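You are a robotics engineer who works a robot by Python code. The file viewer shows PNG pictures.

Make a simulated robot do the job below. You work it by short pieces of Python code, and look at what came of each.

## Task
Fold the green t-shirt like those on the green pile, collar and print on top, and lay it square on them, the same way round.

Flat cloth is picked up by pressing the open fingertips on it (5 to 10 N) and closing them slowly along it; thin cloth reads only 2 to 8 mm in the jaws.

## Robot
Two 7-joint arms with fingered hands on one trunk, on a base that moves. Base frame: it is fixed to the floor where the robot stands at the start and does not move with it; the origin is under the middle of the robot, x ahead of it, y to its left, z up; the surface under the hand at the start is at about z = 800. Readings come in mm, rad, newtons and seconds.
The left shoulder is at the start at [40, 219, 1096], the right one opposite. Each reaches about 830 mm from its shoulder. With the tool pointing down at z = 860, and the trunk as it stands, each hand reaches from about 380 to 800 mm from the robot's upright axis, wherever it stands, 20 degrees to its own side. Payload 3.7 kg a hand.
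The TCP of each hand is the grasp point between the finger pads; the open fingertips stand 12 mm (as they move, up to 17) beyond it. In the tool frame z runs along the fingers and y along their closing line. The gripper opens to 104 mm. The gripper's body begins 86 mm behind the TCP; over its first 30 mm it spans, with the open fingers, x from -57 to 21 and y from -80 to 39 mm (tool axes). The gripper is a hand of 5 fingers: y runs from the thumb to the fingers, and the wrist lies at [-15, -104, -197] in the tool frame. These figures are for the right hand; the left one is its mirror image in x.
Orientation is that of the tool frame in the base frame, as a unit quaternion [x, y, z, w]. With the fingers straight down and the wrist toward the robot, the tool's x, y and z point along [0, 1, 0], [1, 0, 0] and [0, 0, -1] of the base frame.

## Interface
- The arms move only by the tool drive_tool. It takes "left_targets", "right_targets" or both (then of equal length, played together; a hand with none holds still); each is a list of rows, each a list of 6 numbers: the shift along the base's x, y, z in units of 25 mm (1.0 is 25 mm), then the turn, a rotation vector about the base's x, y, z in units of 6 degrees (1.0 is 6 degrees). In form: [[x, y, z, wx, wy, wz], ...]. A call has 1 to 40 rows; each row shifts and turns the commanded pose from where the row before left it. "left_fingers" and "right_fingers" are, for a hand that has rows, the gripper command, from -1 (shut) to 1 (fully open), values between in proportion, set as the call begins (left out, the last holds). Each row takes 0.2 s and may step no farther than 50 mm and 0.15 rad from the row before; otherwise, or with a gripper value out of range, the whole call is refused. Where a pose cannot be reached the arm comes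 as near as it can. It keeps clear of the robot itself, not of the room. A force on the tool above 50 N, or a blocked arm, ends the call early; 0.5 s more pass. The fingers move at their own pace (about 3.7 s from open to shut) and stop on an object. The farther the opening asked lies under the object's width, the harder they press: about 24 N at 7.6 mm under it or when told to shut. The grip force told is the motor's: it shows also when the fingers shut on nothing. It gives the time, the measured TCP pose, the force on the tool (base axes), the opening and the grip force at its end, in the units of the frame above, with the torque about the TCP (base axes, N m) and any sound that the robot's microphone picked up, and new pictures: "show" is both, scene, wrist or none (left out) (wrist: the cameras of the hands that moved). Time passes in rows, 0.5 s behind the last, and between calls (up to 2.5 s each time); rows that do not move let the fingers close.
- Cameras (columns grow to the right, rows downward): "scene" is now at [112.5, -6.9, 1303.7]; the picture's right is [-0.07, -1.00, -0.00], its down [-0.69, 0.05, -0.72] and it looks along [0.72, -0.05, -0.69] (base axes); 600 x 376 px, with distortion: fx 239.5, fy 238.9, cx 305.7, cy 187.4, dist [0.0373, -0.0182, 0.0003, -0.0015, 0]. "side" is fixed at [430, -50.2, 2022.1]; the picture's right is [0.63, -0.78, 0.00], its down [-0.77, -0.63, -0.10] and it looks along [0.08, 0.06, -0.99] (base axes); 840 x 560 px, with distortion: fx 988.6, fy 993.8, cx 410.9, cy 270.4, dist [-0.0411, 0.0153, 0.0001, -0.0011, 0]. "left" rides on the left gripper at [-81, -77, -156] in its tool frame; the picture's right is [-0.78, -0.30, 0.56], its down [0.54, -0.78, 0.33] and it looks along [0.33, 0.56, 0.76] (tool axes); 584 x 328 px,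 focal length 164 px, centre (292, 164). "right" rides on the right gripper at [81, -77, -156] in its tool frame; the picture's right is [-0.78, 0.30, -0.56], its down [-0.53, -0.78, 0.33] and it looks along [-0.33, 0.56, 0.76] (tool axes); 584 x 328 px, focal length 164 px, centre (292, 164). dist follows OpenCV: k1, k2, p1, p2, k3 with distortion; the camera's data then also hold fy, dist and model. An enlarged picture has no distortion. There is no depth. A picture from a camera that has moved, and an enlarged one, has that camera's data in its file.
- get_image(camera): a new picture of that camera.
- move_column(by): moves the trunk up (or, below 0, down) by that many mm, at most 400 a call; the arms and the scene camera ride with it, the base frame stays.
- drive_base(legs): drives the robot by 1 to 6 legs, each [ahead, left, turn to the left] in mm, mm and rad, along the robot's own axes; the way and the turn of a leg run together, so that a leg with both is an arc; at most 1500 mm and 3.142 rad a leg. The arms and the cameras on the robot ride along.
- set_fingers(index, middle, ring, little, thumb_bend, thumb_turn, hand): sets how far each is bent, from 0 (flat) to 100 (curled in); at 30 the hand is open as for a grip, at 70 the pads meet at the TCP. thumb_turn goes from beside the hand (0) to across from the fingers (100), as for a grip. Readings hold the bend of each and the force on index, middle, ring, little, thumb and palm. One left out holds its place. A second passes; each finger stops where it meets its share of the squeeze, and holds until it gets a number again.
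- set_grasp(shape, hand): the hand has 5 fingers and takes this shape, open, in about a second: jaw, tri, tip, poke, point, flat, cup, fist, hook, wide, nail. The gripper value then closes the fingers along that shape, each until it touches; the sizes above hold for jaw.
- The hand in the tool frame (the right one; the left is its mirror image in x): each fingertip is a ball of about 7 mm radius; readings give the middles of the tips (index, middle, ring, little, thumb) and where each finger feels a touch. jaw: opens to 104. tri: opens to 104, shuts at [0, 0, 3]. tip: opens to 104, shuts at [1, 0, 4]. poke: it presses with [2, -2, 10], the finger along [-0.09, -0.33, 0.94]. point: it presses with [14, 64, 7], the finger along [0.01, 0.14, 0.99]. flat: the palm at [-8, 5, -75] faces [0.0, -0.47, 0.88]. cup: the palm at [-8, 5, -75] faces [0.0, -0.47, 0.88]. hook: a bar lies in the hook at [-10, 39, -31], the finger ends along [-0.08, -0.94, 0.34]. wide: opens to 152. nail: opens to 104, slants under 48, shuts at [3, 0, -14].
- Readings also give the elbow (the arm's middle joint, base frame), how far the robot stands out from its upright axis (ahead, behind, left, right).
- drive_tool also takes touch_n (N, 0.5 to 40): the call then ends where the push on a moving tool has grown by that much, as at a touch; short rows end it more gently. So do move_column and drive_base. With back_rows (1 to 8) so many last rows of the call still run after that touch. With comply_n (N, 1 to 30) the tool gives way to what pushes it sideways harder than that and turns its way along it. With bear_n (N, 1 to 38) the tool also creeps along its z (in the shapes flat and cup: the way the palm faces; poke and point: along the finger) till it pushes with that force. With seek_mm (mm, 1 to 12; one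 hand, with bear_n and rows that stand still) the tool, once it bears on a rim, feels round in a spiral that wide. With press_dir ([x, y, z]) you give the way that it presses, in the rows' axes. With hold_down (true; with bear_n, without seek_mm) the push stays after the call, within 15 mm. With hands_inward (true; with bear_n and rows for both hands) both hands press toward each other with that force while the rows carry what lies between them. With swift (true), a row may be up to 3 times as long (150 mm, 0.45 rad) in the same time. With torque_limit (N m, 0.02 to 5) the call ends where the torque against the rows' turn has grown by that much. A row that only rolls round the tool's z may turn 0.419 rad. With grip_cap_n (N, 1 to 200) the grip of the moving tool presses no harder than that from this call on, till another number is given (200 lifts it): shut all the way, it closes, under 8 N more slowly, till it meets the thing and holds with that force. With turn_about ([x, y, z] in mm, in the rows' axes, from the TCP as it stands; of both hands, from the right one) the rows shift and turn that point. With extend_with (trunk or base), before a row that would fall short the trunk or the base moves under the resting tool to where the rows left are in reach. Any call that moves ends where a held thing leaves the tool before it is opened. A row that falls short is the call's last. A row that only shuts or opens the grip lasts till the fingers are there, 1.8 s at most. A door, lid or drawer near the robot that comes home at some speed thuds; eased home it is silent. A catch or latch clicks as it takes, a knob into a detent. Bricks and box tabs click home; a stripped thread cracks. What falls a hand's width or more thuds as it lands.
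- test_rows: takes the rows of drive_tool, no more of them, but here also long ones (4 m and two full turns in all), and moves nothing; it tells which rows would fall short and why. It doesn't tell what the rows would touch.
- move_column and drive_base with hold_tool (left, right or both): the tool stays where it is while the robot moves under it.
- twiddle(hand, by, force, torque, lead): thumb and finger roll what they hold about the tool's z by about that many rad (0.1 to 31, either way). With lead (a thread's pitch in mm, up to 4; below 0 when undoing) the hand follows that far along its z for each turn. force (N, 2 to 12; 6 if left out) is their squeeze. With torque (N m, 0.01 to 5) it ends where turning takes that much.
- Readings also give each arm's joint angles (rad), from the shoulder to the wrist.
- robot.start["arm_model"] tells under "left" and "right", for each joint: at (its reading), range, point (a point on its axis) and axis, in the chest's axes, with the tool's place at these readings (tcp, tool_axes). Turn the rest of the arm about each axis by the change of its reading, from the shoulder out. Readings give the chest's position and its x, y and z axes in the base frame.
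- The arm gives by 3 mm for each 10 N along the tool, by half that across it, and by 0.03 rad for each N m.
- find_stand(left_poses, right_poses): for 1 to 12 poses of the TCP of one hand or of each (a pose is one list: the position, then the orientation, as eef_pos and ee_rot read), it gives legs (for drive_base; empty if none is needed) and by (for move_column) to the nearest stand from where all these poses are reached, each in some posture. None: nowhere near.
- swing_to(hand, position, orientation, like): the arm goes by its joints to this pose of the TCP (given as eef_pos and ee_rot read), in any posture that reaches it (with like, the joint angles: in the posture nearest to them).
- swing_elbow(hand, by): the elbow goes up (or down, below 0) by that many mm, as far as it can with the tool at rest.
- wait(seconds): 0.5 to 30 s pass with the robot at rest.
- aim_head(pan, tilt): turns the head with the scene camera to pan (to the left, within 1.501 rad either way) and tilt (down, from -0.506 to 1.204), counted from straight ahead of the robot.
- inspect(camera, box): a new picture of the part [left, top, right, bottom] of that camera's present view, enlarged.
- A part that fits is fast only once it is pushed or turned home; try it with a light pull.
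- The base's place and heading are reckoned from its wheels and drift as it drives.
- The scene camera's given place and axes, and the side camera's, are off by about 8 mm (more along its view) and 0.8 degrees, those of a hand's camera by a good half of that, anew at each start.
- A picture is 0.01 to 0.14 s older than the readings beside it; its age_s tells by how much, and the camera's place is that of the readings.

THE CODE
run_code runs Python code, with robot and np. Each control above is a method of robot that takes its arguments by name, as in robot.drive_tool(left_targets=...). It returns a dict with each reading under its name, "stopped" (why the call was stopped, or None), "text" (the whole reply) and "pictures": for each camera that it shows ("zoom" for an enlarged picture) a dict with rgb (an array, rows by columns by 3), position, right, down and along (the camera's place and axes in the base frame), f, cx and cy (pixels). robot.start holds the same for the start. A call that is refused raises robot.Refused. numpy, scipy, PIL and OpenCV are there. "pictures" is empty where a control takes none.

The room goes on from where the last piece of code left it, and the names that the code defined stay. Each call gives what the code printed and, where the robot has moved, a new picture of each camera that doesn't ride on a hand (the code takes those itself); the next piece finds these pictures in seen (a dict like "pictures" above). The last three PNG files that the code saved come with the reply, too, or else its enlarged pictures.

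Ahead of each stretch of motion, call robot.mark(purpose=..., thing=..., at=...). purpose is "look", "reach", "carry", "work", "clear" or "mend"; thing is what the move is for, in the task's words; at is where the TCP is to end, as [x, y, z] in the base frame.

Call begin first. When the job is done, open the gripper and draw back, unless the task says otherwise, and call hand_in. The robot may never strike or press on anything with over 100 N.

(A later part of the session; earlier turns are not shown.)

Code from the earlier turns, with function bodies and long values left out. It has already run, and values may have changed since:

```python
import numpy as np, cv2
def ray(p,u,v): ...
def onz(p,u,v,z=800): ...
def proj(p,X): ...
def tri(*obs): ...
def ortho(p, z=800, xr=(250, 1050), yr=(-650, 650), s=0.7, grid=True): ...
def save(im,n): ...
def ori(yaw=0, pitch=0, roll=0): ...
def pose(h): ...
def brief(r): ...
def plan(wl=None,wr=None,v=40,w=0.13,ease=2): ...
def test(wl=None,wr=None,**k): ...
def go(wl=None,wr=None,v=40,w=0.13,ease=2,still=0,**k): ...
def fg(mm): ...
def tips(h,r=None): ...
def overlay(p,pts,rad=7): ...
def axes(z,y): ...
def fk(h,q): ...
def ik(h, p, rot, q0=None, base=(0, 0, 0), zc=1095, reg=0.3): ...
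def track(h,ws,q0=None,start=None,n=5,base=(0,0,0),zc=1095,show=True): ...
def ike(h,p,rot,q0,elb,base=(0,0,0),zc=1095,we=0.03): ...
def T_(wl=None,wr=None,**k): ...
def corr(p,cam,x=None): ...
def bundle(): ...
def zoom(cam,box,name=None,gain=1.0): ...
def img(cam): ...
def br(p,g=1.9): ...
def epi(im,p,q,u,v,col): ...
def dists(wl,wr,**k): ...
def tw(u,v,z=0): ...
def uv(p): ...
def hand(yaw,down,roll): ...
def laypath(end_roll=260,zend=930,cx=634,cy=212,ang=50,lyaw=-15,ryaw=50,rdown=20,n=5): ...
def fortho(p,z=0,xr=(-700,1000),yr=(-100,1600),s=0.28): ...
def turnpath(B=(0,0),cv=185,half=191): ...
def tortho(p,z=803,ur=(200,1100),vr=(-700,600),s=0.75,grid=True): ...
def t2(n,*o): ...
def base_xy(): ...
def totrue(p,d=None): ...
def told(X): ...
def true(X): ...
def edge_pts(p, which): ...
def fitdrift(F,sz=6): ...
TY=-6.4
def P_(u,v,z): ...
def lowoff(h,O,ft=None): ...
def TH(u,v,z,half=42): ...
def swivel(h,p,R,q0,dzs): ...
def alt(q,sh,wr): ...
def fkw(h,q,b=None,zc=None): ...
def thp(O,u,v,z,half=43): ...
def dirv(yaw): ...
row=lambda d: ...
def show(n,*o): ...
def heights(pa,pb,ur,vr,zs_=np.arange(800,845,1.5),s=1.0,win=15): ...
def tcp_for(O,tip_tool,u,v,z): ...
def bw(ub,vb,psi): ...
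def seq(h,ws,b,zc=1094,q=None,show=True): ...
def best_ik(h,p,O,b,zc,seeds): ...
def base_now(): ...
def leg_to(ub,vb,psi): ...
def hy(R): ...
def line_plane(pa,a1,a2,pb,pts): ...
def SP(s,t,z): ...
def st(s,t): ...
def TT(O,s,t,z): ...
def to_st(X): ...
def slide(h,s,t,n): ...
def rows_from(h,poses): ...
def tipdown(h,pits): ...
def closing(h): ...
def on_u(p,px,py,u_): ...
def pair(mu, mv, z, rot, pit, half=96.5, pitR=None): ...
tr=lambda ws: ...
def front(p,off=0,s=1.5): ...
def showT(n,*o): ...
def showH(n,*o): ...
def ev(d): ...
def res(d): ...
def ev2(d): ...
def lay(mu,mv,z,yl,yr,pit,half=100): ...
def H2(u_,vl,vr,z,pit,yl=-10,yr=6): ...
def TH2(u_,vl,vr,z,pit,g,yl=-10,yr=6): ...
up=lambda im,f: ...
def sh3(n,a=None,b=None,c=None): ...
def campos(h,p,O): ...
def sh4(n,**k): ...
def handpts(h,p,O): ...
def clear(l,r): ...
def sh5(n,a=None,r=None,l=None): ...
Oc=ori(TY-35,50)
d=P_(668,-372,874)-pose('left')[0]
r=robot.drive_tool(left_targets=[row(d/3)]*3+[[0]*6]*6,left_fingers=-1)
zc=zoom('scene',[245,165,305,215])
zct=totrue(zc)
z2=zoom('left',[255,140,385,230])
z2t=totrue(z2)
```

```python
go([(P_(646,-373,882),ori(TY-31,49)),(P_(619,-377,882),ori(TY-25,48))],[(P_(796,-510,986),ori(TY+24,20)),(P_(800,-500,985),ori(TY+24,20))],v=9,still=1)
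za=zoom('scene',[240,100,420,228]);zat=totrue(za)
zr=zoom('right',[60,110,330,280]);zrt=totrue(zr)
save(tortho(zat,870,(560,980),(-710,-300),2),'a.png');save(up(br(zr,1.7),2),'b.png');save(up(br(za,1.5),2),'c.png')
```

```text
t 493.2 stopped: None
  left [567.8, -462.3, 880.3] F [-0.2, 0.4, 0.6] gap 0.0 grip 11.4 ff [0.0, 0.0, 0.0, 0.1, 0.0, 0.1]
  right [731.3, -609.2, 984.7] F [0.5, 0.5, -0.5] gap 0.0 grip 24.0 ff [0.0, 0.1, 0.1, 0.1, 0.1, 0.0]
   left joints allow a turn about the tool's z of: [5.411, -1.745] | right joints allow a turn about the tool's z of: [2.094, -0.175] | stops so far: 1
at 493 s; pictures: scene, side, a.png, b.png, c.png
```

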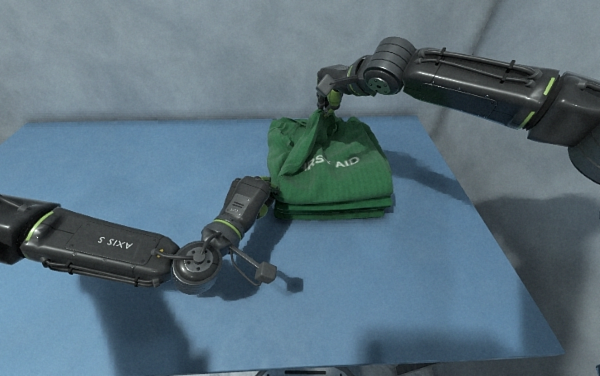

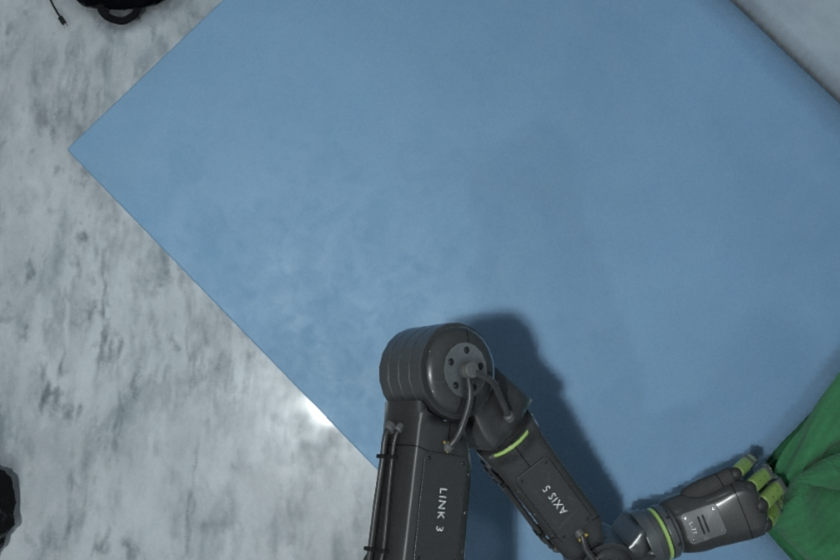

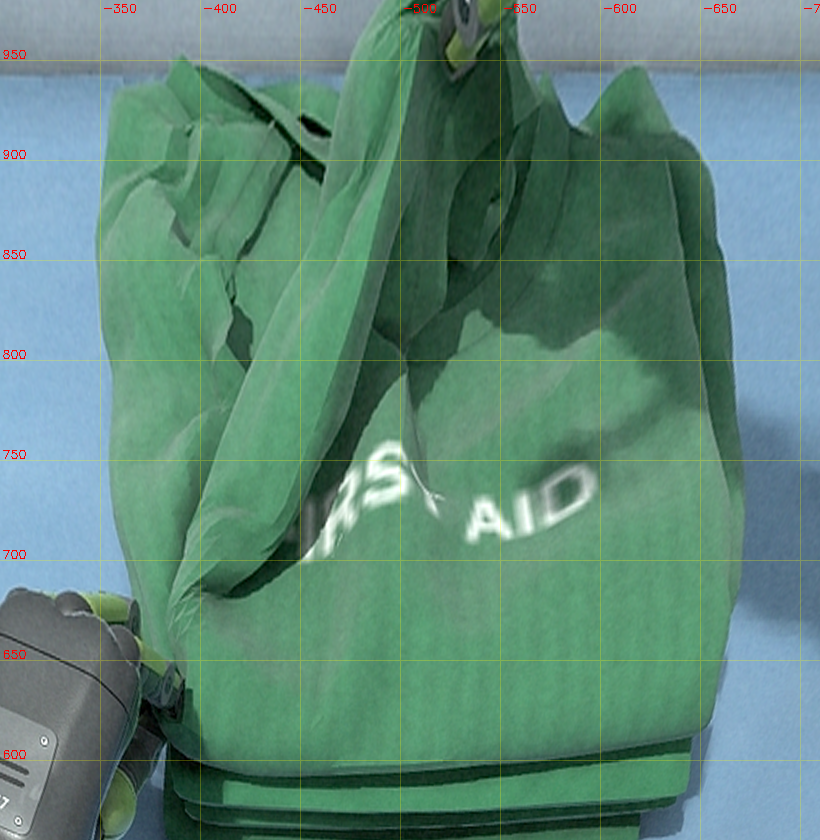

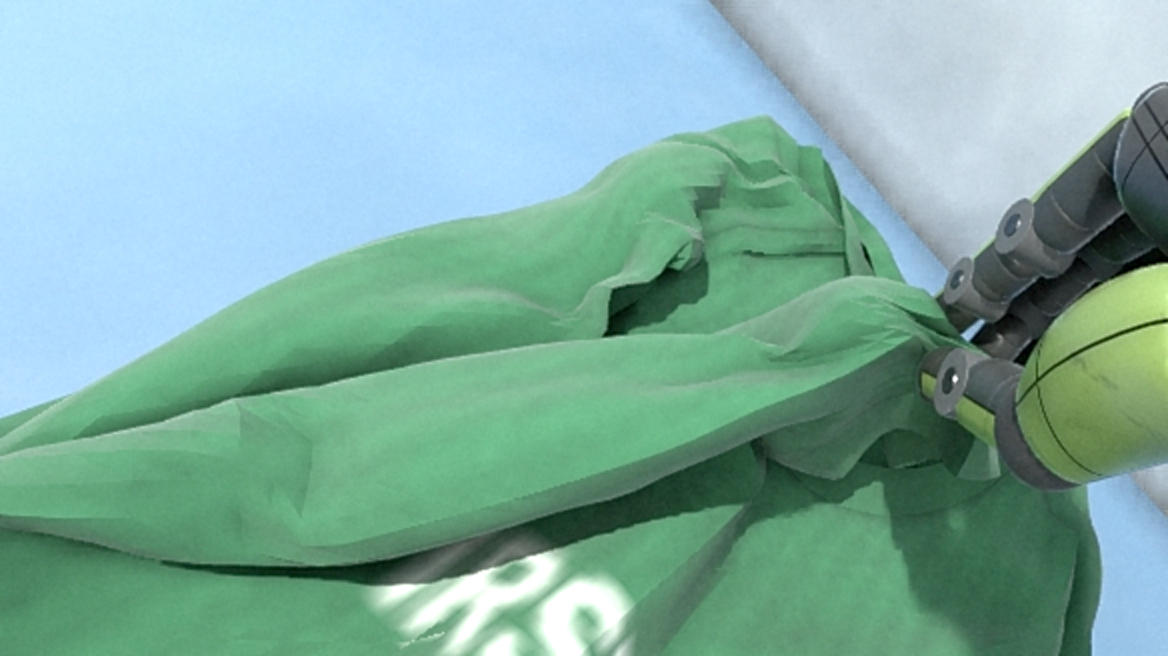

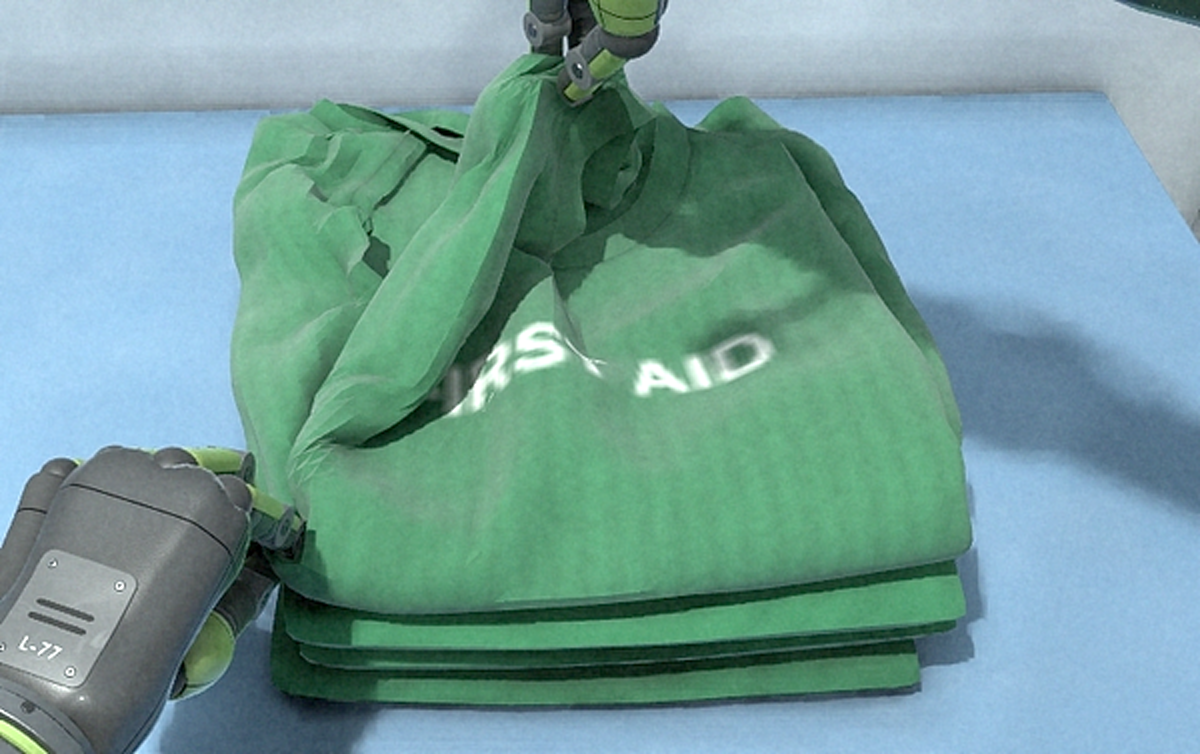

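```python
robot.mark(purpose='clear',thing='near left corner of the green t-shirt',at=list(map(float,P_(612,-335,885))))
d=P_(617,-371,879)-pose('left')[0]
r=robot.drive_tool(left_targets=[row(d/5)]*5,left_fingers=fg(34));brief(r)
go([(P_(610,-340,880),ori(TY-28,48)),(P_(630,-318,915),ori(TY-33,42))],None,v=18)
robot.mark(purpose='reach',thing='far end of the lower left flap of the green t-shirt',at=list(map(float,P_(865,-405,875))))
go([(P_(740,-325,945),ori(TY-42,28)),(P_(850,-345,938),ori(TY-48,16))],None,v=36,still=1)
za=zoom('scene',[255,105,335,175]);zat=totrue(za)
zr=zoom('right',[190,125,300,205]);zrt=totrue(zr)
z2=zoom('left',[265,120,425,240]);z2t=totrue(z2)
save(up(br(zr,1.8),2),'a.png');save(up(br(z2,1.8),2),'b.png');save(up(br(za,1.7),2),'c.png')
```

```text
t 494.6 stopped: None
  left [567.7, -455.9, 878.9] F [-1.1, 0.4, 0.3] gap 35.0 grip 0.0 ff [0.0, 0.0, 0.1, 0.0, 0.0, 0.0]
  right [731.4, -608.8, 984.5] F [0.4, 0.4, -0.6] gap 0.0 grip 23.7 ff [0.0, 0.0, 0.0, 0.0, 0.0, 0.0]
   left joints allow a turn about the tool's z of: [5.411, -1.745] | stops so far: 1
t 496.6 stopped: None
  left [587.7, -404.6, 914.7] F [-1.0, 0.8, 0.4] gap 35.2 grip 0.0 ff [0.1, 0.0, 0.1, 0.0, 0.1, 0.1]
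  right [731.3, -608.5, 984.5] F [0.2, 0.3, -0.7] gap 0.0 grip 23.8 ff [0.0, 0.0, 0.1, 0.0, 0.1, 0.1]
   left joints allow a turn about the tool's z of: [5.236, -1.92] | stops so far: 1
t 498.9 stopped: None
  left [802.1, -463.1, 938.3] F [-0.5, 0.6, 0.2] gap 35.2 grip 0.0 ff [0.0, 0.0, 0.1, 0.0, 0.1, 0.0]
  right [731.2, -609.0, 985.0] F [0.3, 0.4, -0.8] gap 0.0 grip 24.4 ff [0.0, 0.0, 0.0, 0.1, 0.0, 0.1]
   left joints allow a turn about the tool's z of: [0.524, -0.175] | stops so far: 1
at 499 s; pictures: scene, side, a.png, b.png, c.png
```

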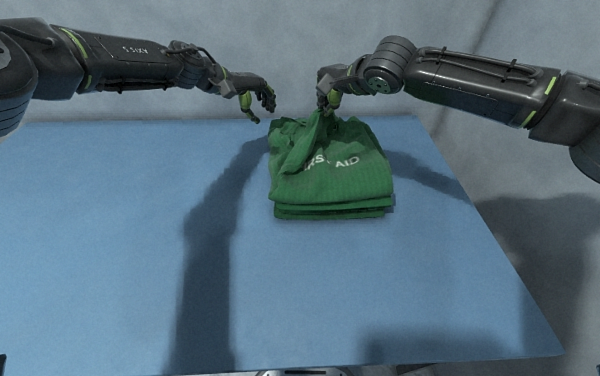

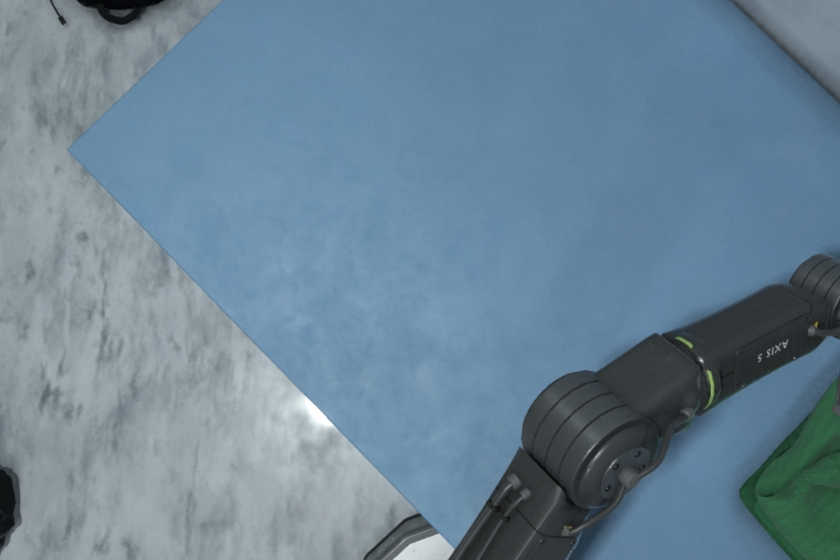

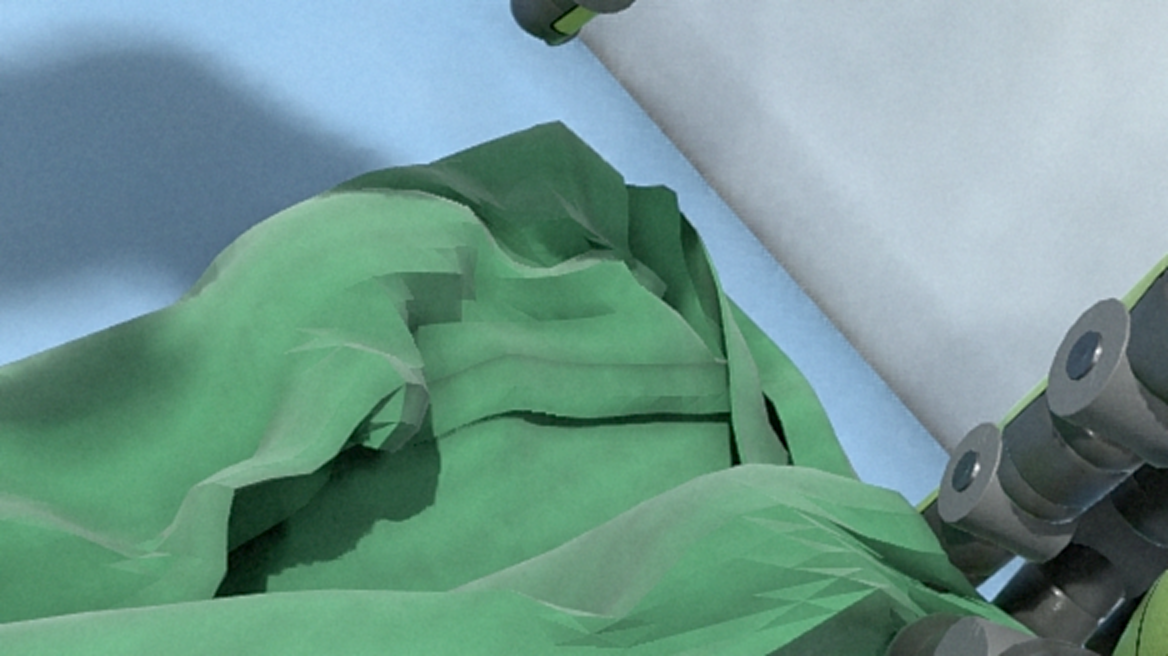

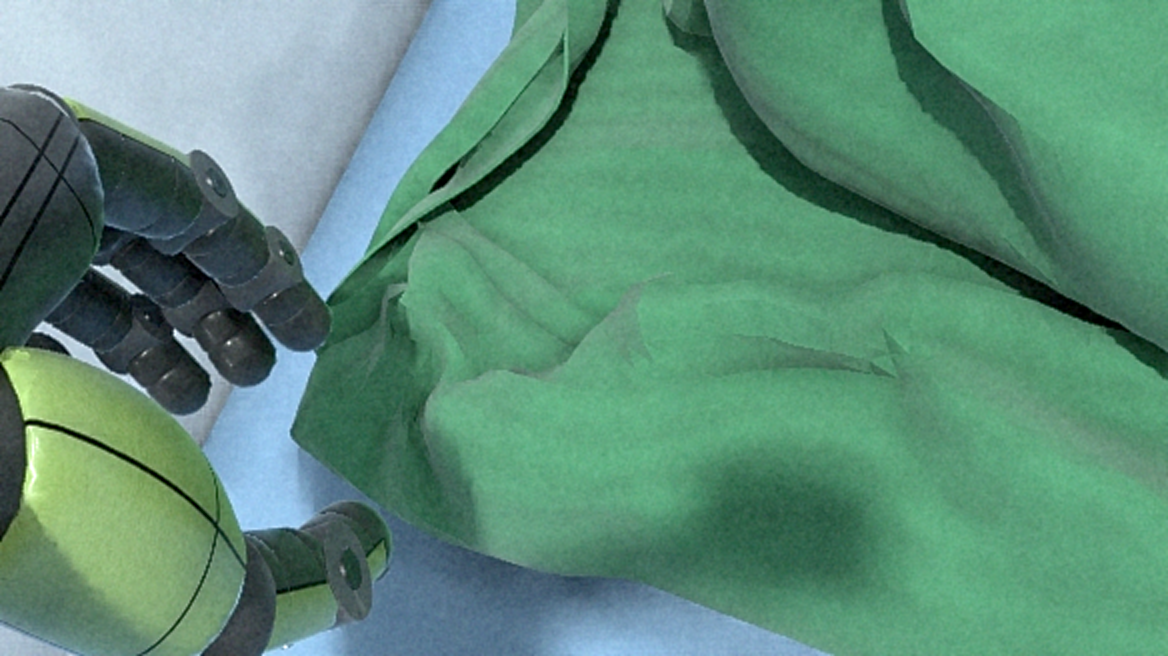

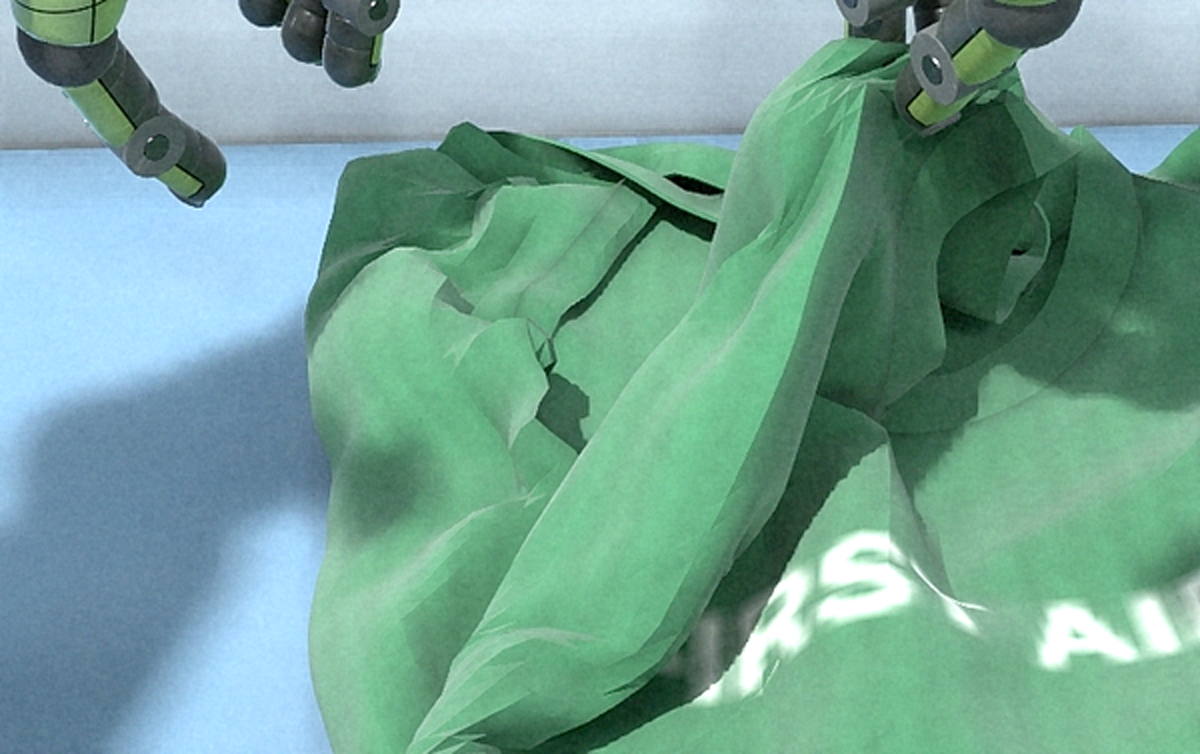

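```python
sh5('far bump',(345,160),(560,121),(291,433))
sh5('bump2',(437,149),(624,180),None)
sh5('hem L',(465,122),(670,186),(330,302))
sh5('pleat A',(498,185),(622,260),(407,285))
sh5('band end',(655,207),(730,412),(455,210))
sh5('band end2',(625,182),(725,362),(420,225))
sh5('pleat top',(415,248),(470,208),(428,400))
sh5('tab',(445,358),(292,351),(652,362))
sh5('knot',(530,320),(418,370),(640,287))
sh5('knot2',(548,380),(350,440),(668,273))
sh5('edge pt',(512,435),(205,485),(800,300))
sh5('valley',(525,497),(140,557),(888,335))
zs=zoom('side',[700,330,840,560]);zw=zoom('scene',[245,100,365,225]);zl=zoom('left',[265,120,584,328])
save(np.hstack([tortho(p,865,(570,970),(-520,-310),2.2) for p in (totrue(zw),zs,totrue(zl))]),'a.png')
save(up(br(zl,1.7),2),'b.png')
```

```text
far bump [ 923.5 -356.1  874.4] [1.1 2.6 3.7]
bump2 [ 919.7 -382.9  882.5] [1.5 1.5]
hem L [ 913.2 -393.4  894.2] [0.9 4.1 3.4]
pleat A [ 888.4 -403.7  890.1] [1.8 2.9 1.8]
band end [ 905.7 -445.6  869.2] [0.2 2.4 2.7]
band end2 [ 912.1 -435.9  873.7] [1.4 2.2 2.2]
pleat top [ 871.  -376.5  881.2] [2.9 3.  2.5]
tab [ 806.9 -392.6  890.9] [2.  1.2 0.9]
knot [ 816.8 -410.9  895.9] [1.8 4.  3. ]
knot2 [ 808.6 -415.5  886.4] [3.8 3.1 4.8]
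edge pt [ 778.8 -410.   890.7] [3.2 0.7 3.8]
valley [ 767.9 -412.3  878.8] [2.2 0.9 1.7]
at 499 s; pictures: a.png, b.png
```

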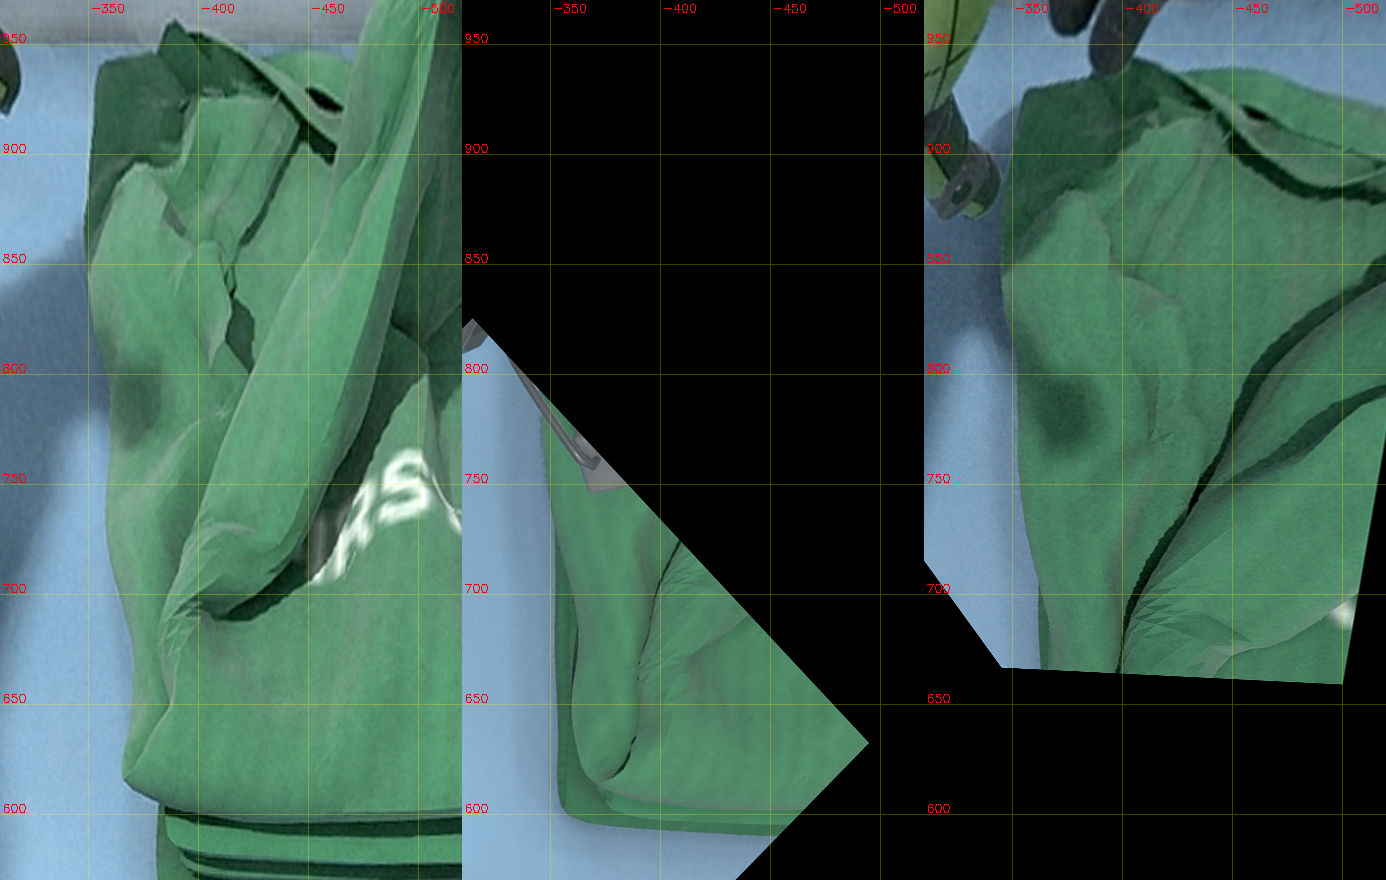

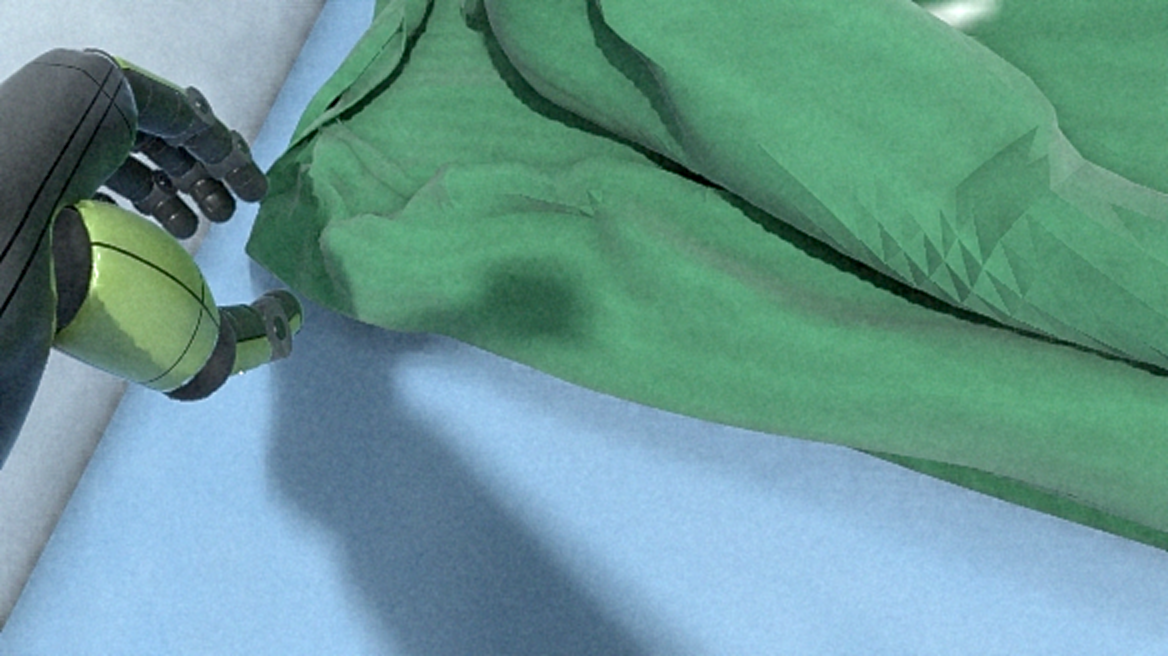

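```python
Ol=ori(TY-52,9)
wl=[(P_(849,-380,905),Ol),(P_(848,-388,877),Ol)]
wr=[(P_(790,-515,983),ori(TY+25,20)),(P_(785,-523,982),ori(TY+25,20))]
t=T_(wl+[(P_(848,-415,892),ori(TY-50,12)),(P_(848,-458,880),ori(TY-48,15))],wr+[wr[-1]]*2)
print(clear((P_(848,-458,880),ori(TY-48,15)),wr[-1]),clear((P_(848,-458,915),ori(TY-48,15)),wr[-1]))
if 'every row' in t['text']:
    go(wl,wr,v=14,still=1,touch_n=4,left_fingers=fg(40))
    print([uv(true(x)).round() for x in tips('left')])
    za=zoom('scene',[250,100,330,165]);zat=totrue(za)
    zr=zoom('right',[180,120,310,210]);zrt=totrue(zr)
    z2=zoom('left',[245,130,385,240]);z2t=totrue(z2)
    save(up(br(zr,2),2),'a.png');save(up(br(z2,2),2),'b.png');save(up(br(za,1.8),2),'c.png')
```

```text
6 6 every row is in reach
(47, (np.int64(5), np.int64(0))) (42, (np.int64(5), np.int64(3)))
t 503.2 stopped: None
  left [793.4, -504.7, 877.5] F [-0.8, 0.6, 0.3] gap 40.9 grip 0.1 ff [0.0, 0.0, 0.1, 0.0, 0.0, 0.0]
  right [712.3, -629.1, 981.8] F [0.3, 0.0, -0.9] gap 0.0 grip 24.0 ff [0.0, 0.0, 0.0, 0.0, 0.0, 0.1]
   left joints allow a turn about the tool's z of: [0.349, -0.349] | right joints allow a turn about the tool's z of: [2.443, -0.175] | stops so far: 1
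[array([ 859., -414.,  878.]), array([ 873., -402.,  878.]), array([ 886., -391.,  881.]), array([ 899., -382.,  894.]), array([ 830., -367.,  870.])]
at 503 s; pictures: scene, side, a.png, b.png, c.png
```

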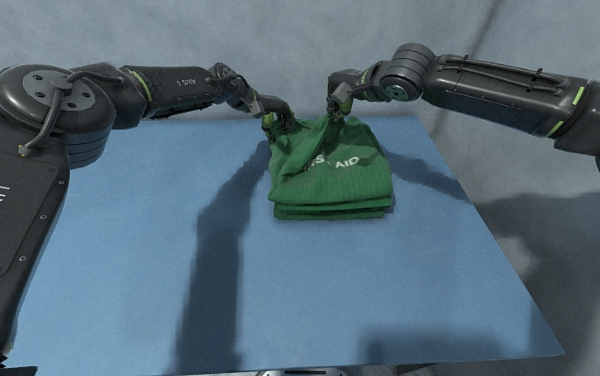

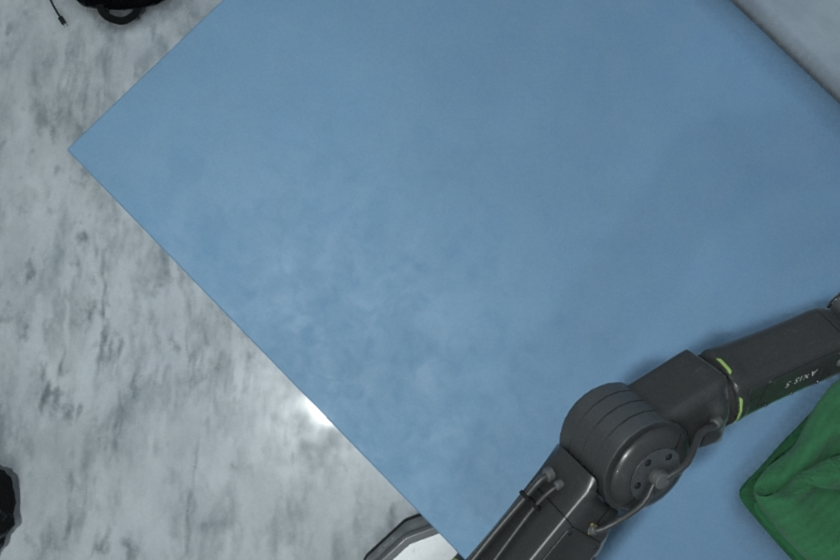

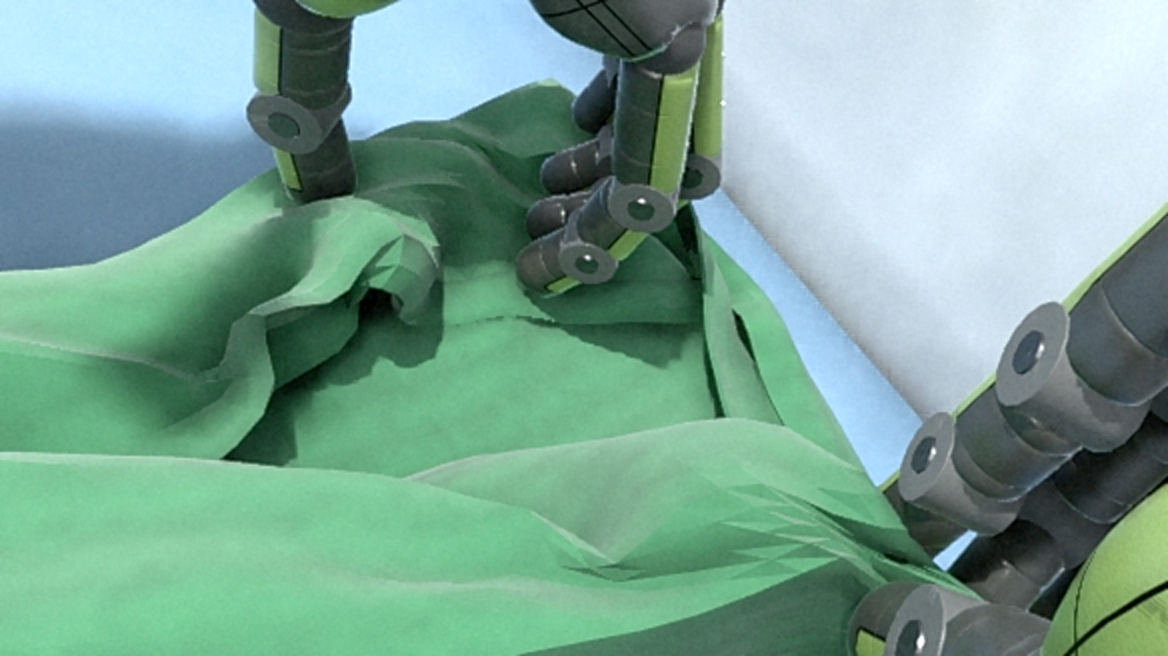

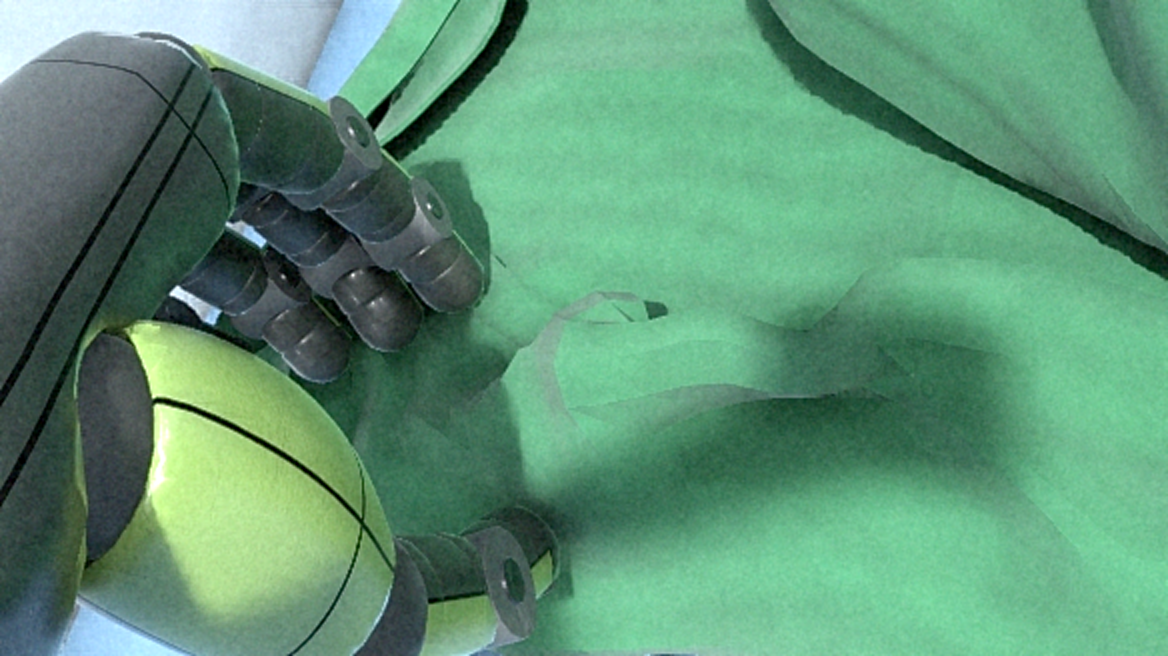

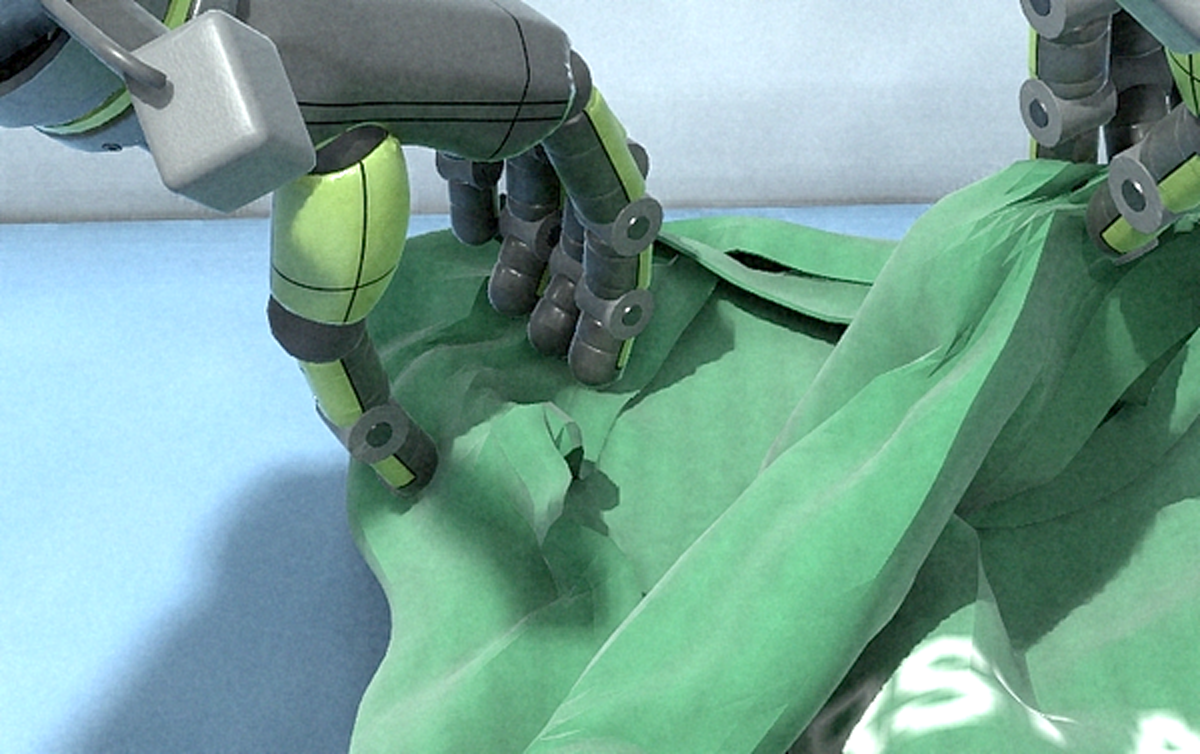

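```python
d=P_(846,-389,874)-pose('left')[0]
r=robot.drive_tool(left_targets=[row(d/2)]*2+[[0]*6]*7,left_fingers=-1);brief(r);print(r['left_fingertips'])
robot.mark(purpose='work',thing='far end of the lower left flap, folded inward',at=list(map(float,P_(846,-455,880))))
go([(P_(846,-402,888),ori(TY-51,11)),(P_(846,-425,891),ori(TY-50,13))],None,v=10,still=1)
za=zoom('scene',[245,100,365,225]);zat=totrue(za)
zr=zoom('right',[170,120,310,220]);zrt=totrue(zr)
z2=zoom('left',[205,130,455,328]);z2t=totrue(z2)
save(np.hstack([tortho(p,865,(570,970),(-520,-310),2.2) for p in (zat,z2t)]),'a.png')
save(up(br(zr,2),2),'b.png');save(up(br(za,1.7),2),'c.png')
```

```text
t 505.6 stopped: None
  left [791.4, -505.1, 876.1] F [-1.1, 0.4, 3.7] gap 0.0 grip 24.2 ff [0.1, 0.0, 0.0, 0.1, 0.0, 0.0]
  right [712.2, -629.2, 981.7] F [0.4, 0.1, -1.0] gap 0.0 grip 24.0 ff [0.0, 0.1, 0.1, 0.0, 0.0, 0.0]
   left joints allow a turn about the tool's z of: [0.349, -0.349] | stops so far: 1
[[-4.0, 1.6, 4.3], [11.2, 2.0, 4.4], [27.6, -0.1, -0.7], [42.7, 1.2, -12.2], [1.2, -13.3, 3.0]]
t 507.6 stopped: None
  left [787.4, -541.5, 888.2] F [-0.4, 0.8, 0.3] gap 0.0 grip 23.9 ff [0.0, 0.0, 0.0, 0.1, 0.1, 0.0]
  right [712.5, -629.6, 981.5] F [0.4, 0.2, -0.9] gap 0.0 grip 23.5 ff [0.0, 0.0, 0.1, 0.1, 0.0, 0.1]
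   left joints allow a turn about the tool's z of: [0.349, -0.175] | stops so far: 1
at 508 s; pictures: scene, side, a.png, b.png, c.png
```

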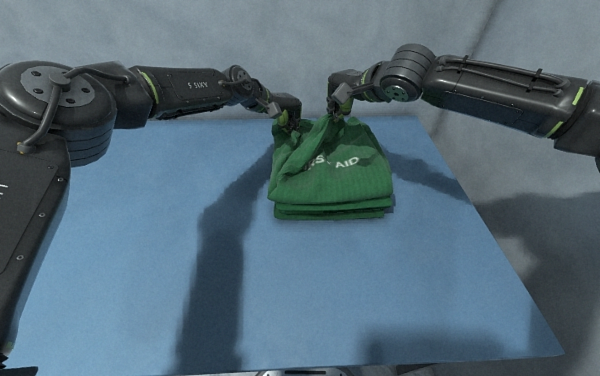

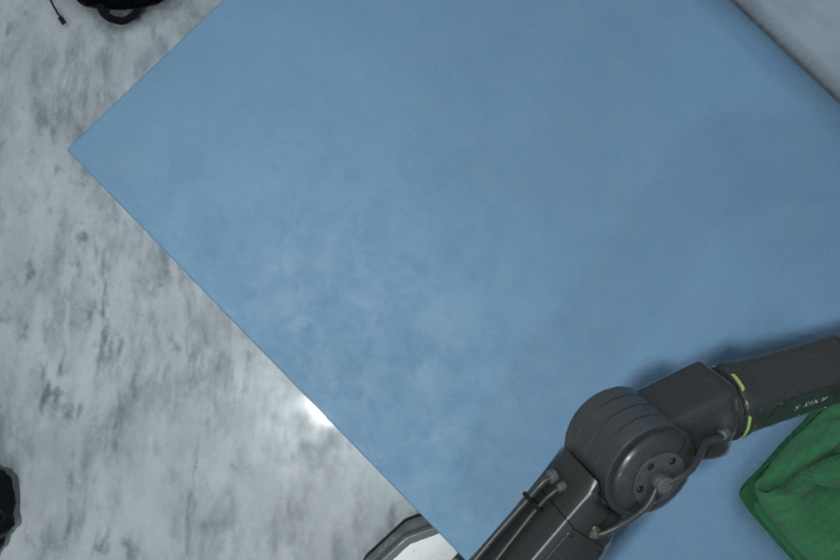

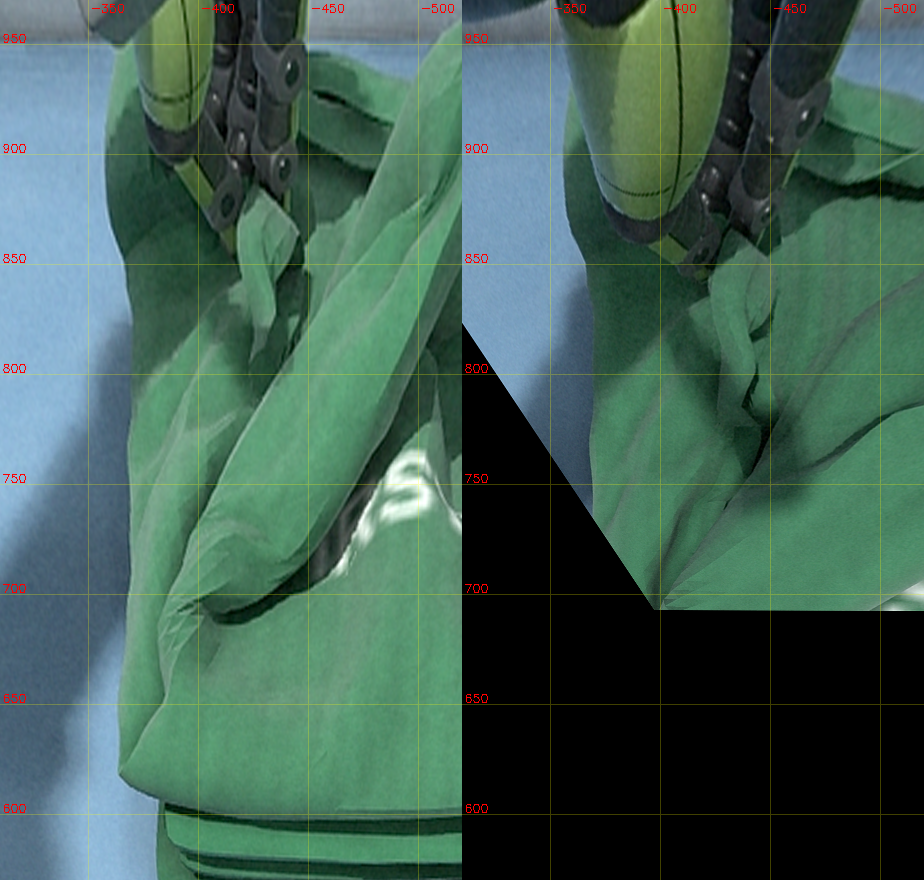

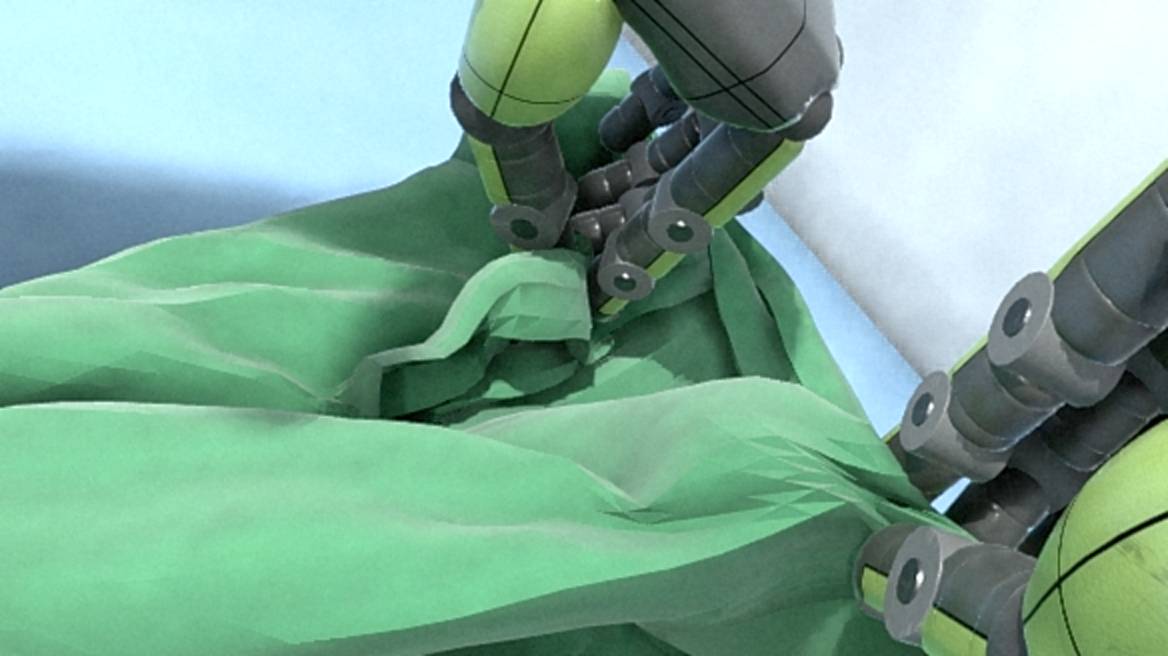

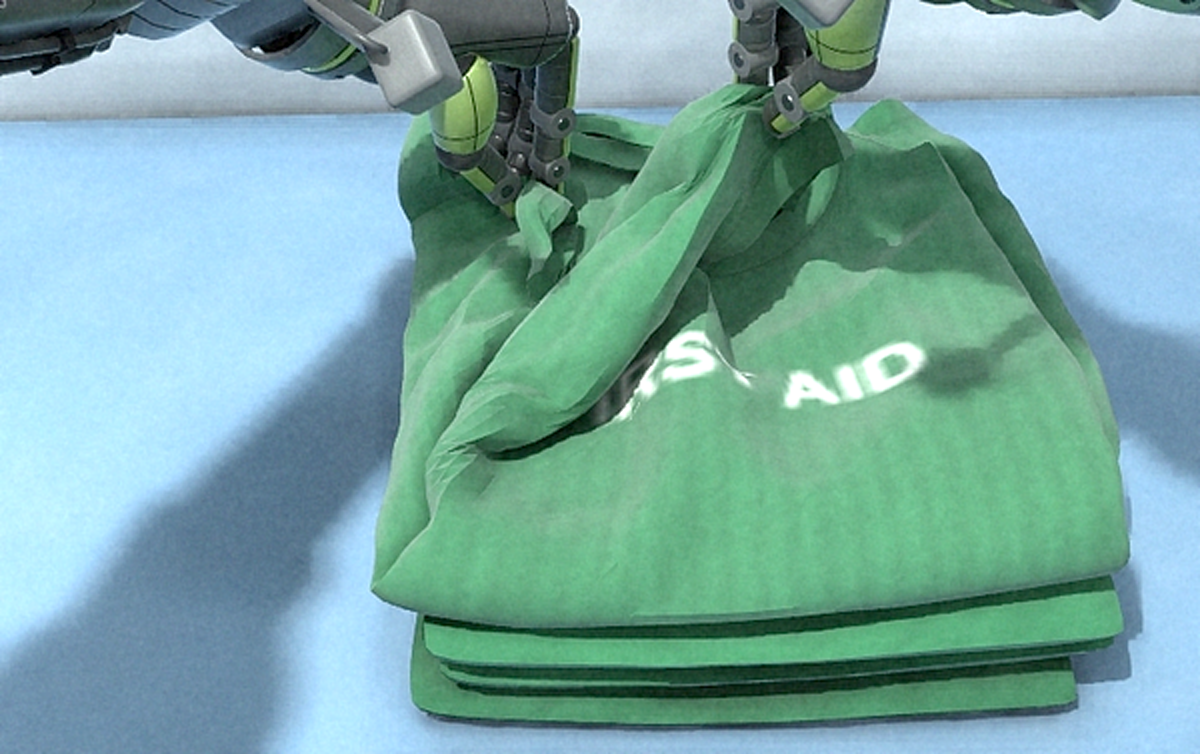

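```python
go([(P_(845,-445,887),ori(TY-50,13)),(P_(843,-460,877),ori(TY-50,13))],None,v=10,still=1)
za=zoom('scene',[245,100,365,225]);zat=totrue(za)
zr=zoom('right',[170,120,310,220]);zrt=totrue(zr)
z2=zoom('left',[205,130,455,328]);z2t=totrue(z2)
save(np.hstack([tortho(p,865,(570,970),(-520,-310),2.2) for p in (zat,z2t)]),'a.png')
save(up(br(z2,2),2),'b.png');save(up(br(za,1.7),2),'c.png')
```

```text
t 509.1 stopped: None
  left [779.6, -573.5, 879.3] F [-0.3, 2.1, 3.3] gap 0.0 grip 24.5 ff [0.1, 0.0, 0.1, 0.1, 0.0, 0.1]
  right [712.2, -629.3, 981.8] F [0.5, 0.3, -0.9] gap 0.0 grip 24.0 ff [0.0, 0.0, 0.0, 0.1, 0.0, 0.0]
   left joints allow a turn about the tool's z of: [0.349, -0.175] | stops so far: 1
at 509 s; pictures: scene, side, a.png, b.png, c.png
```

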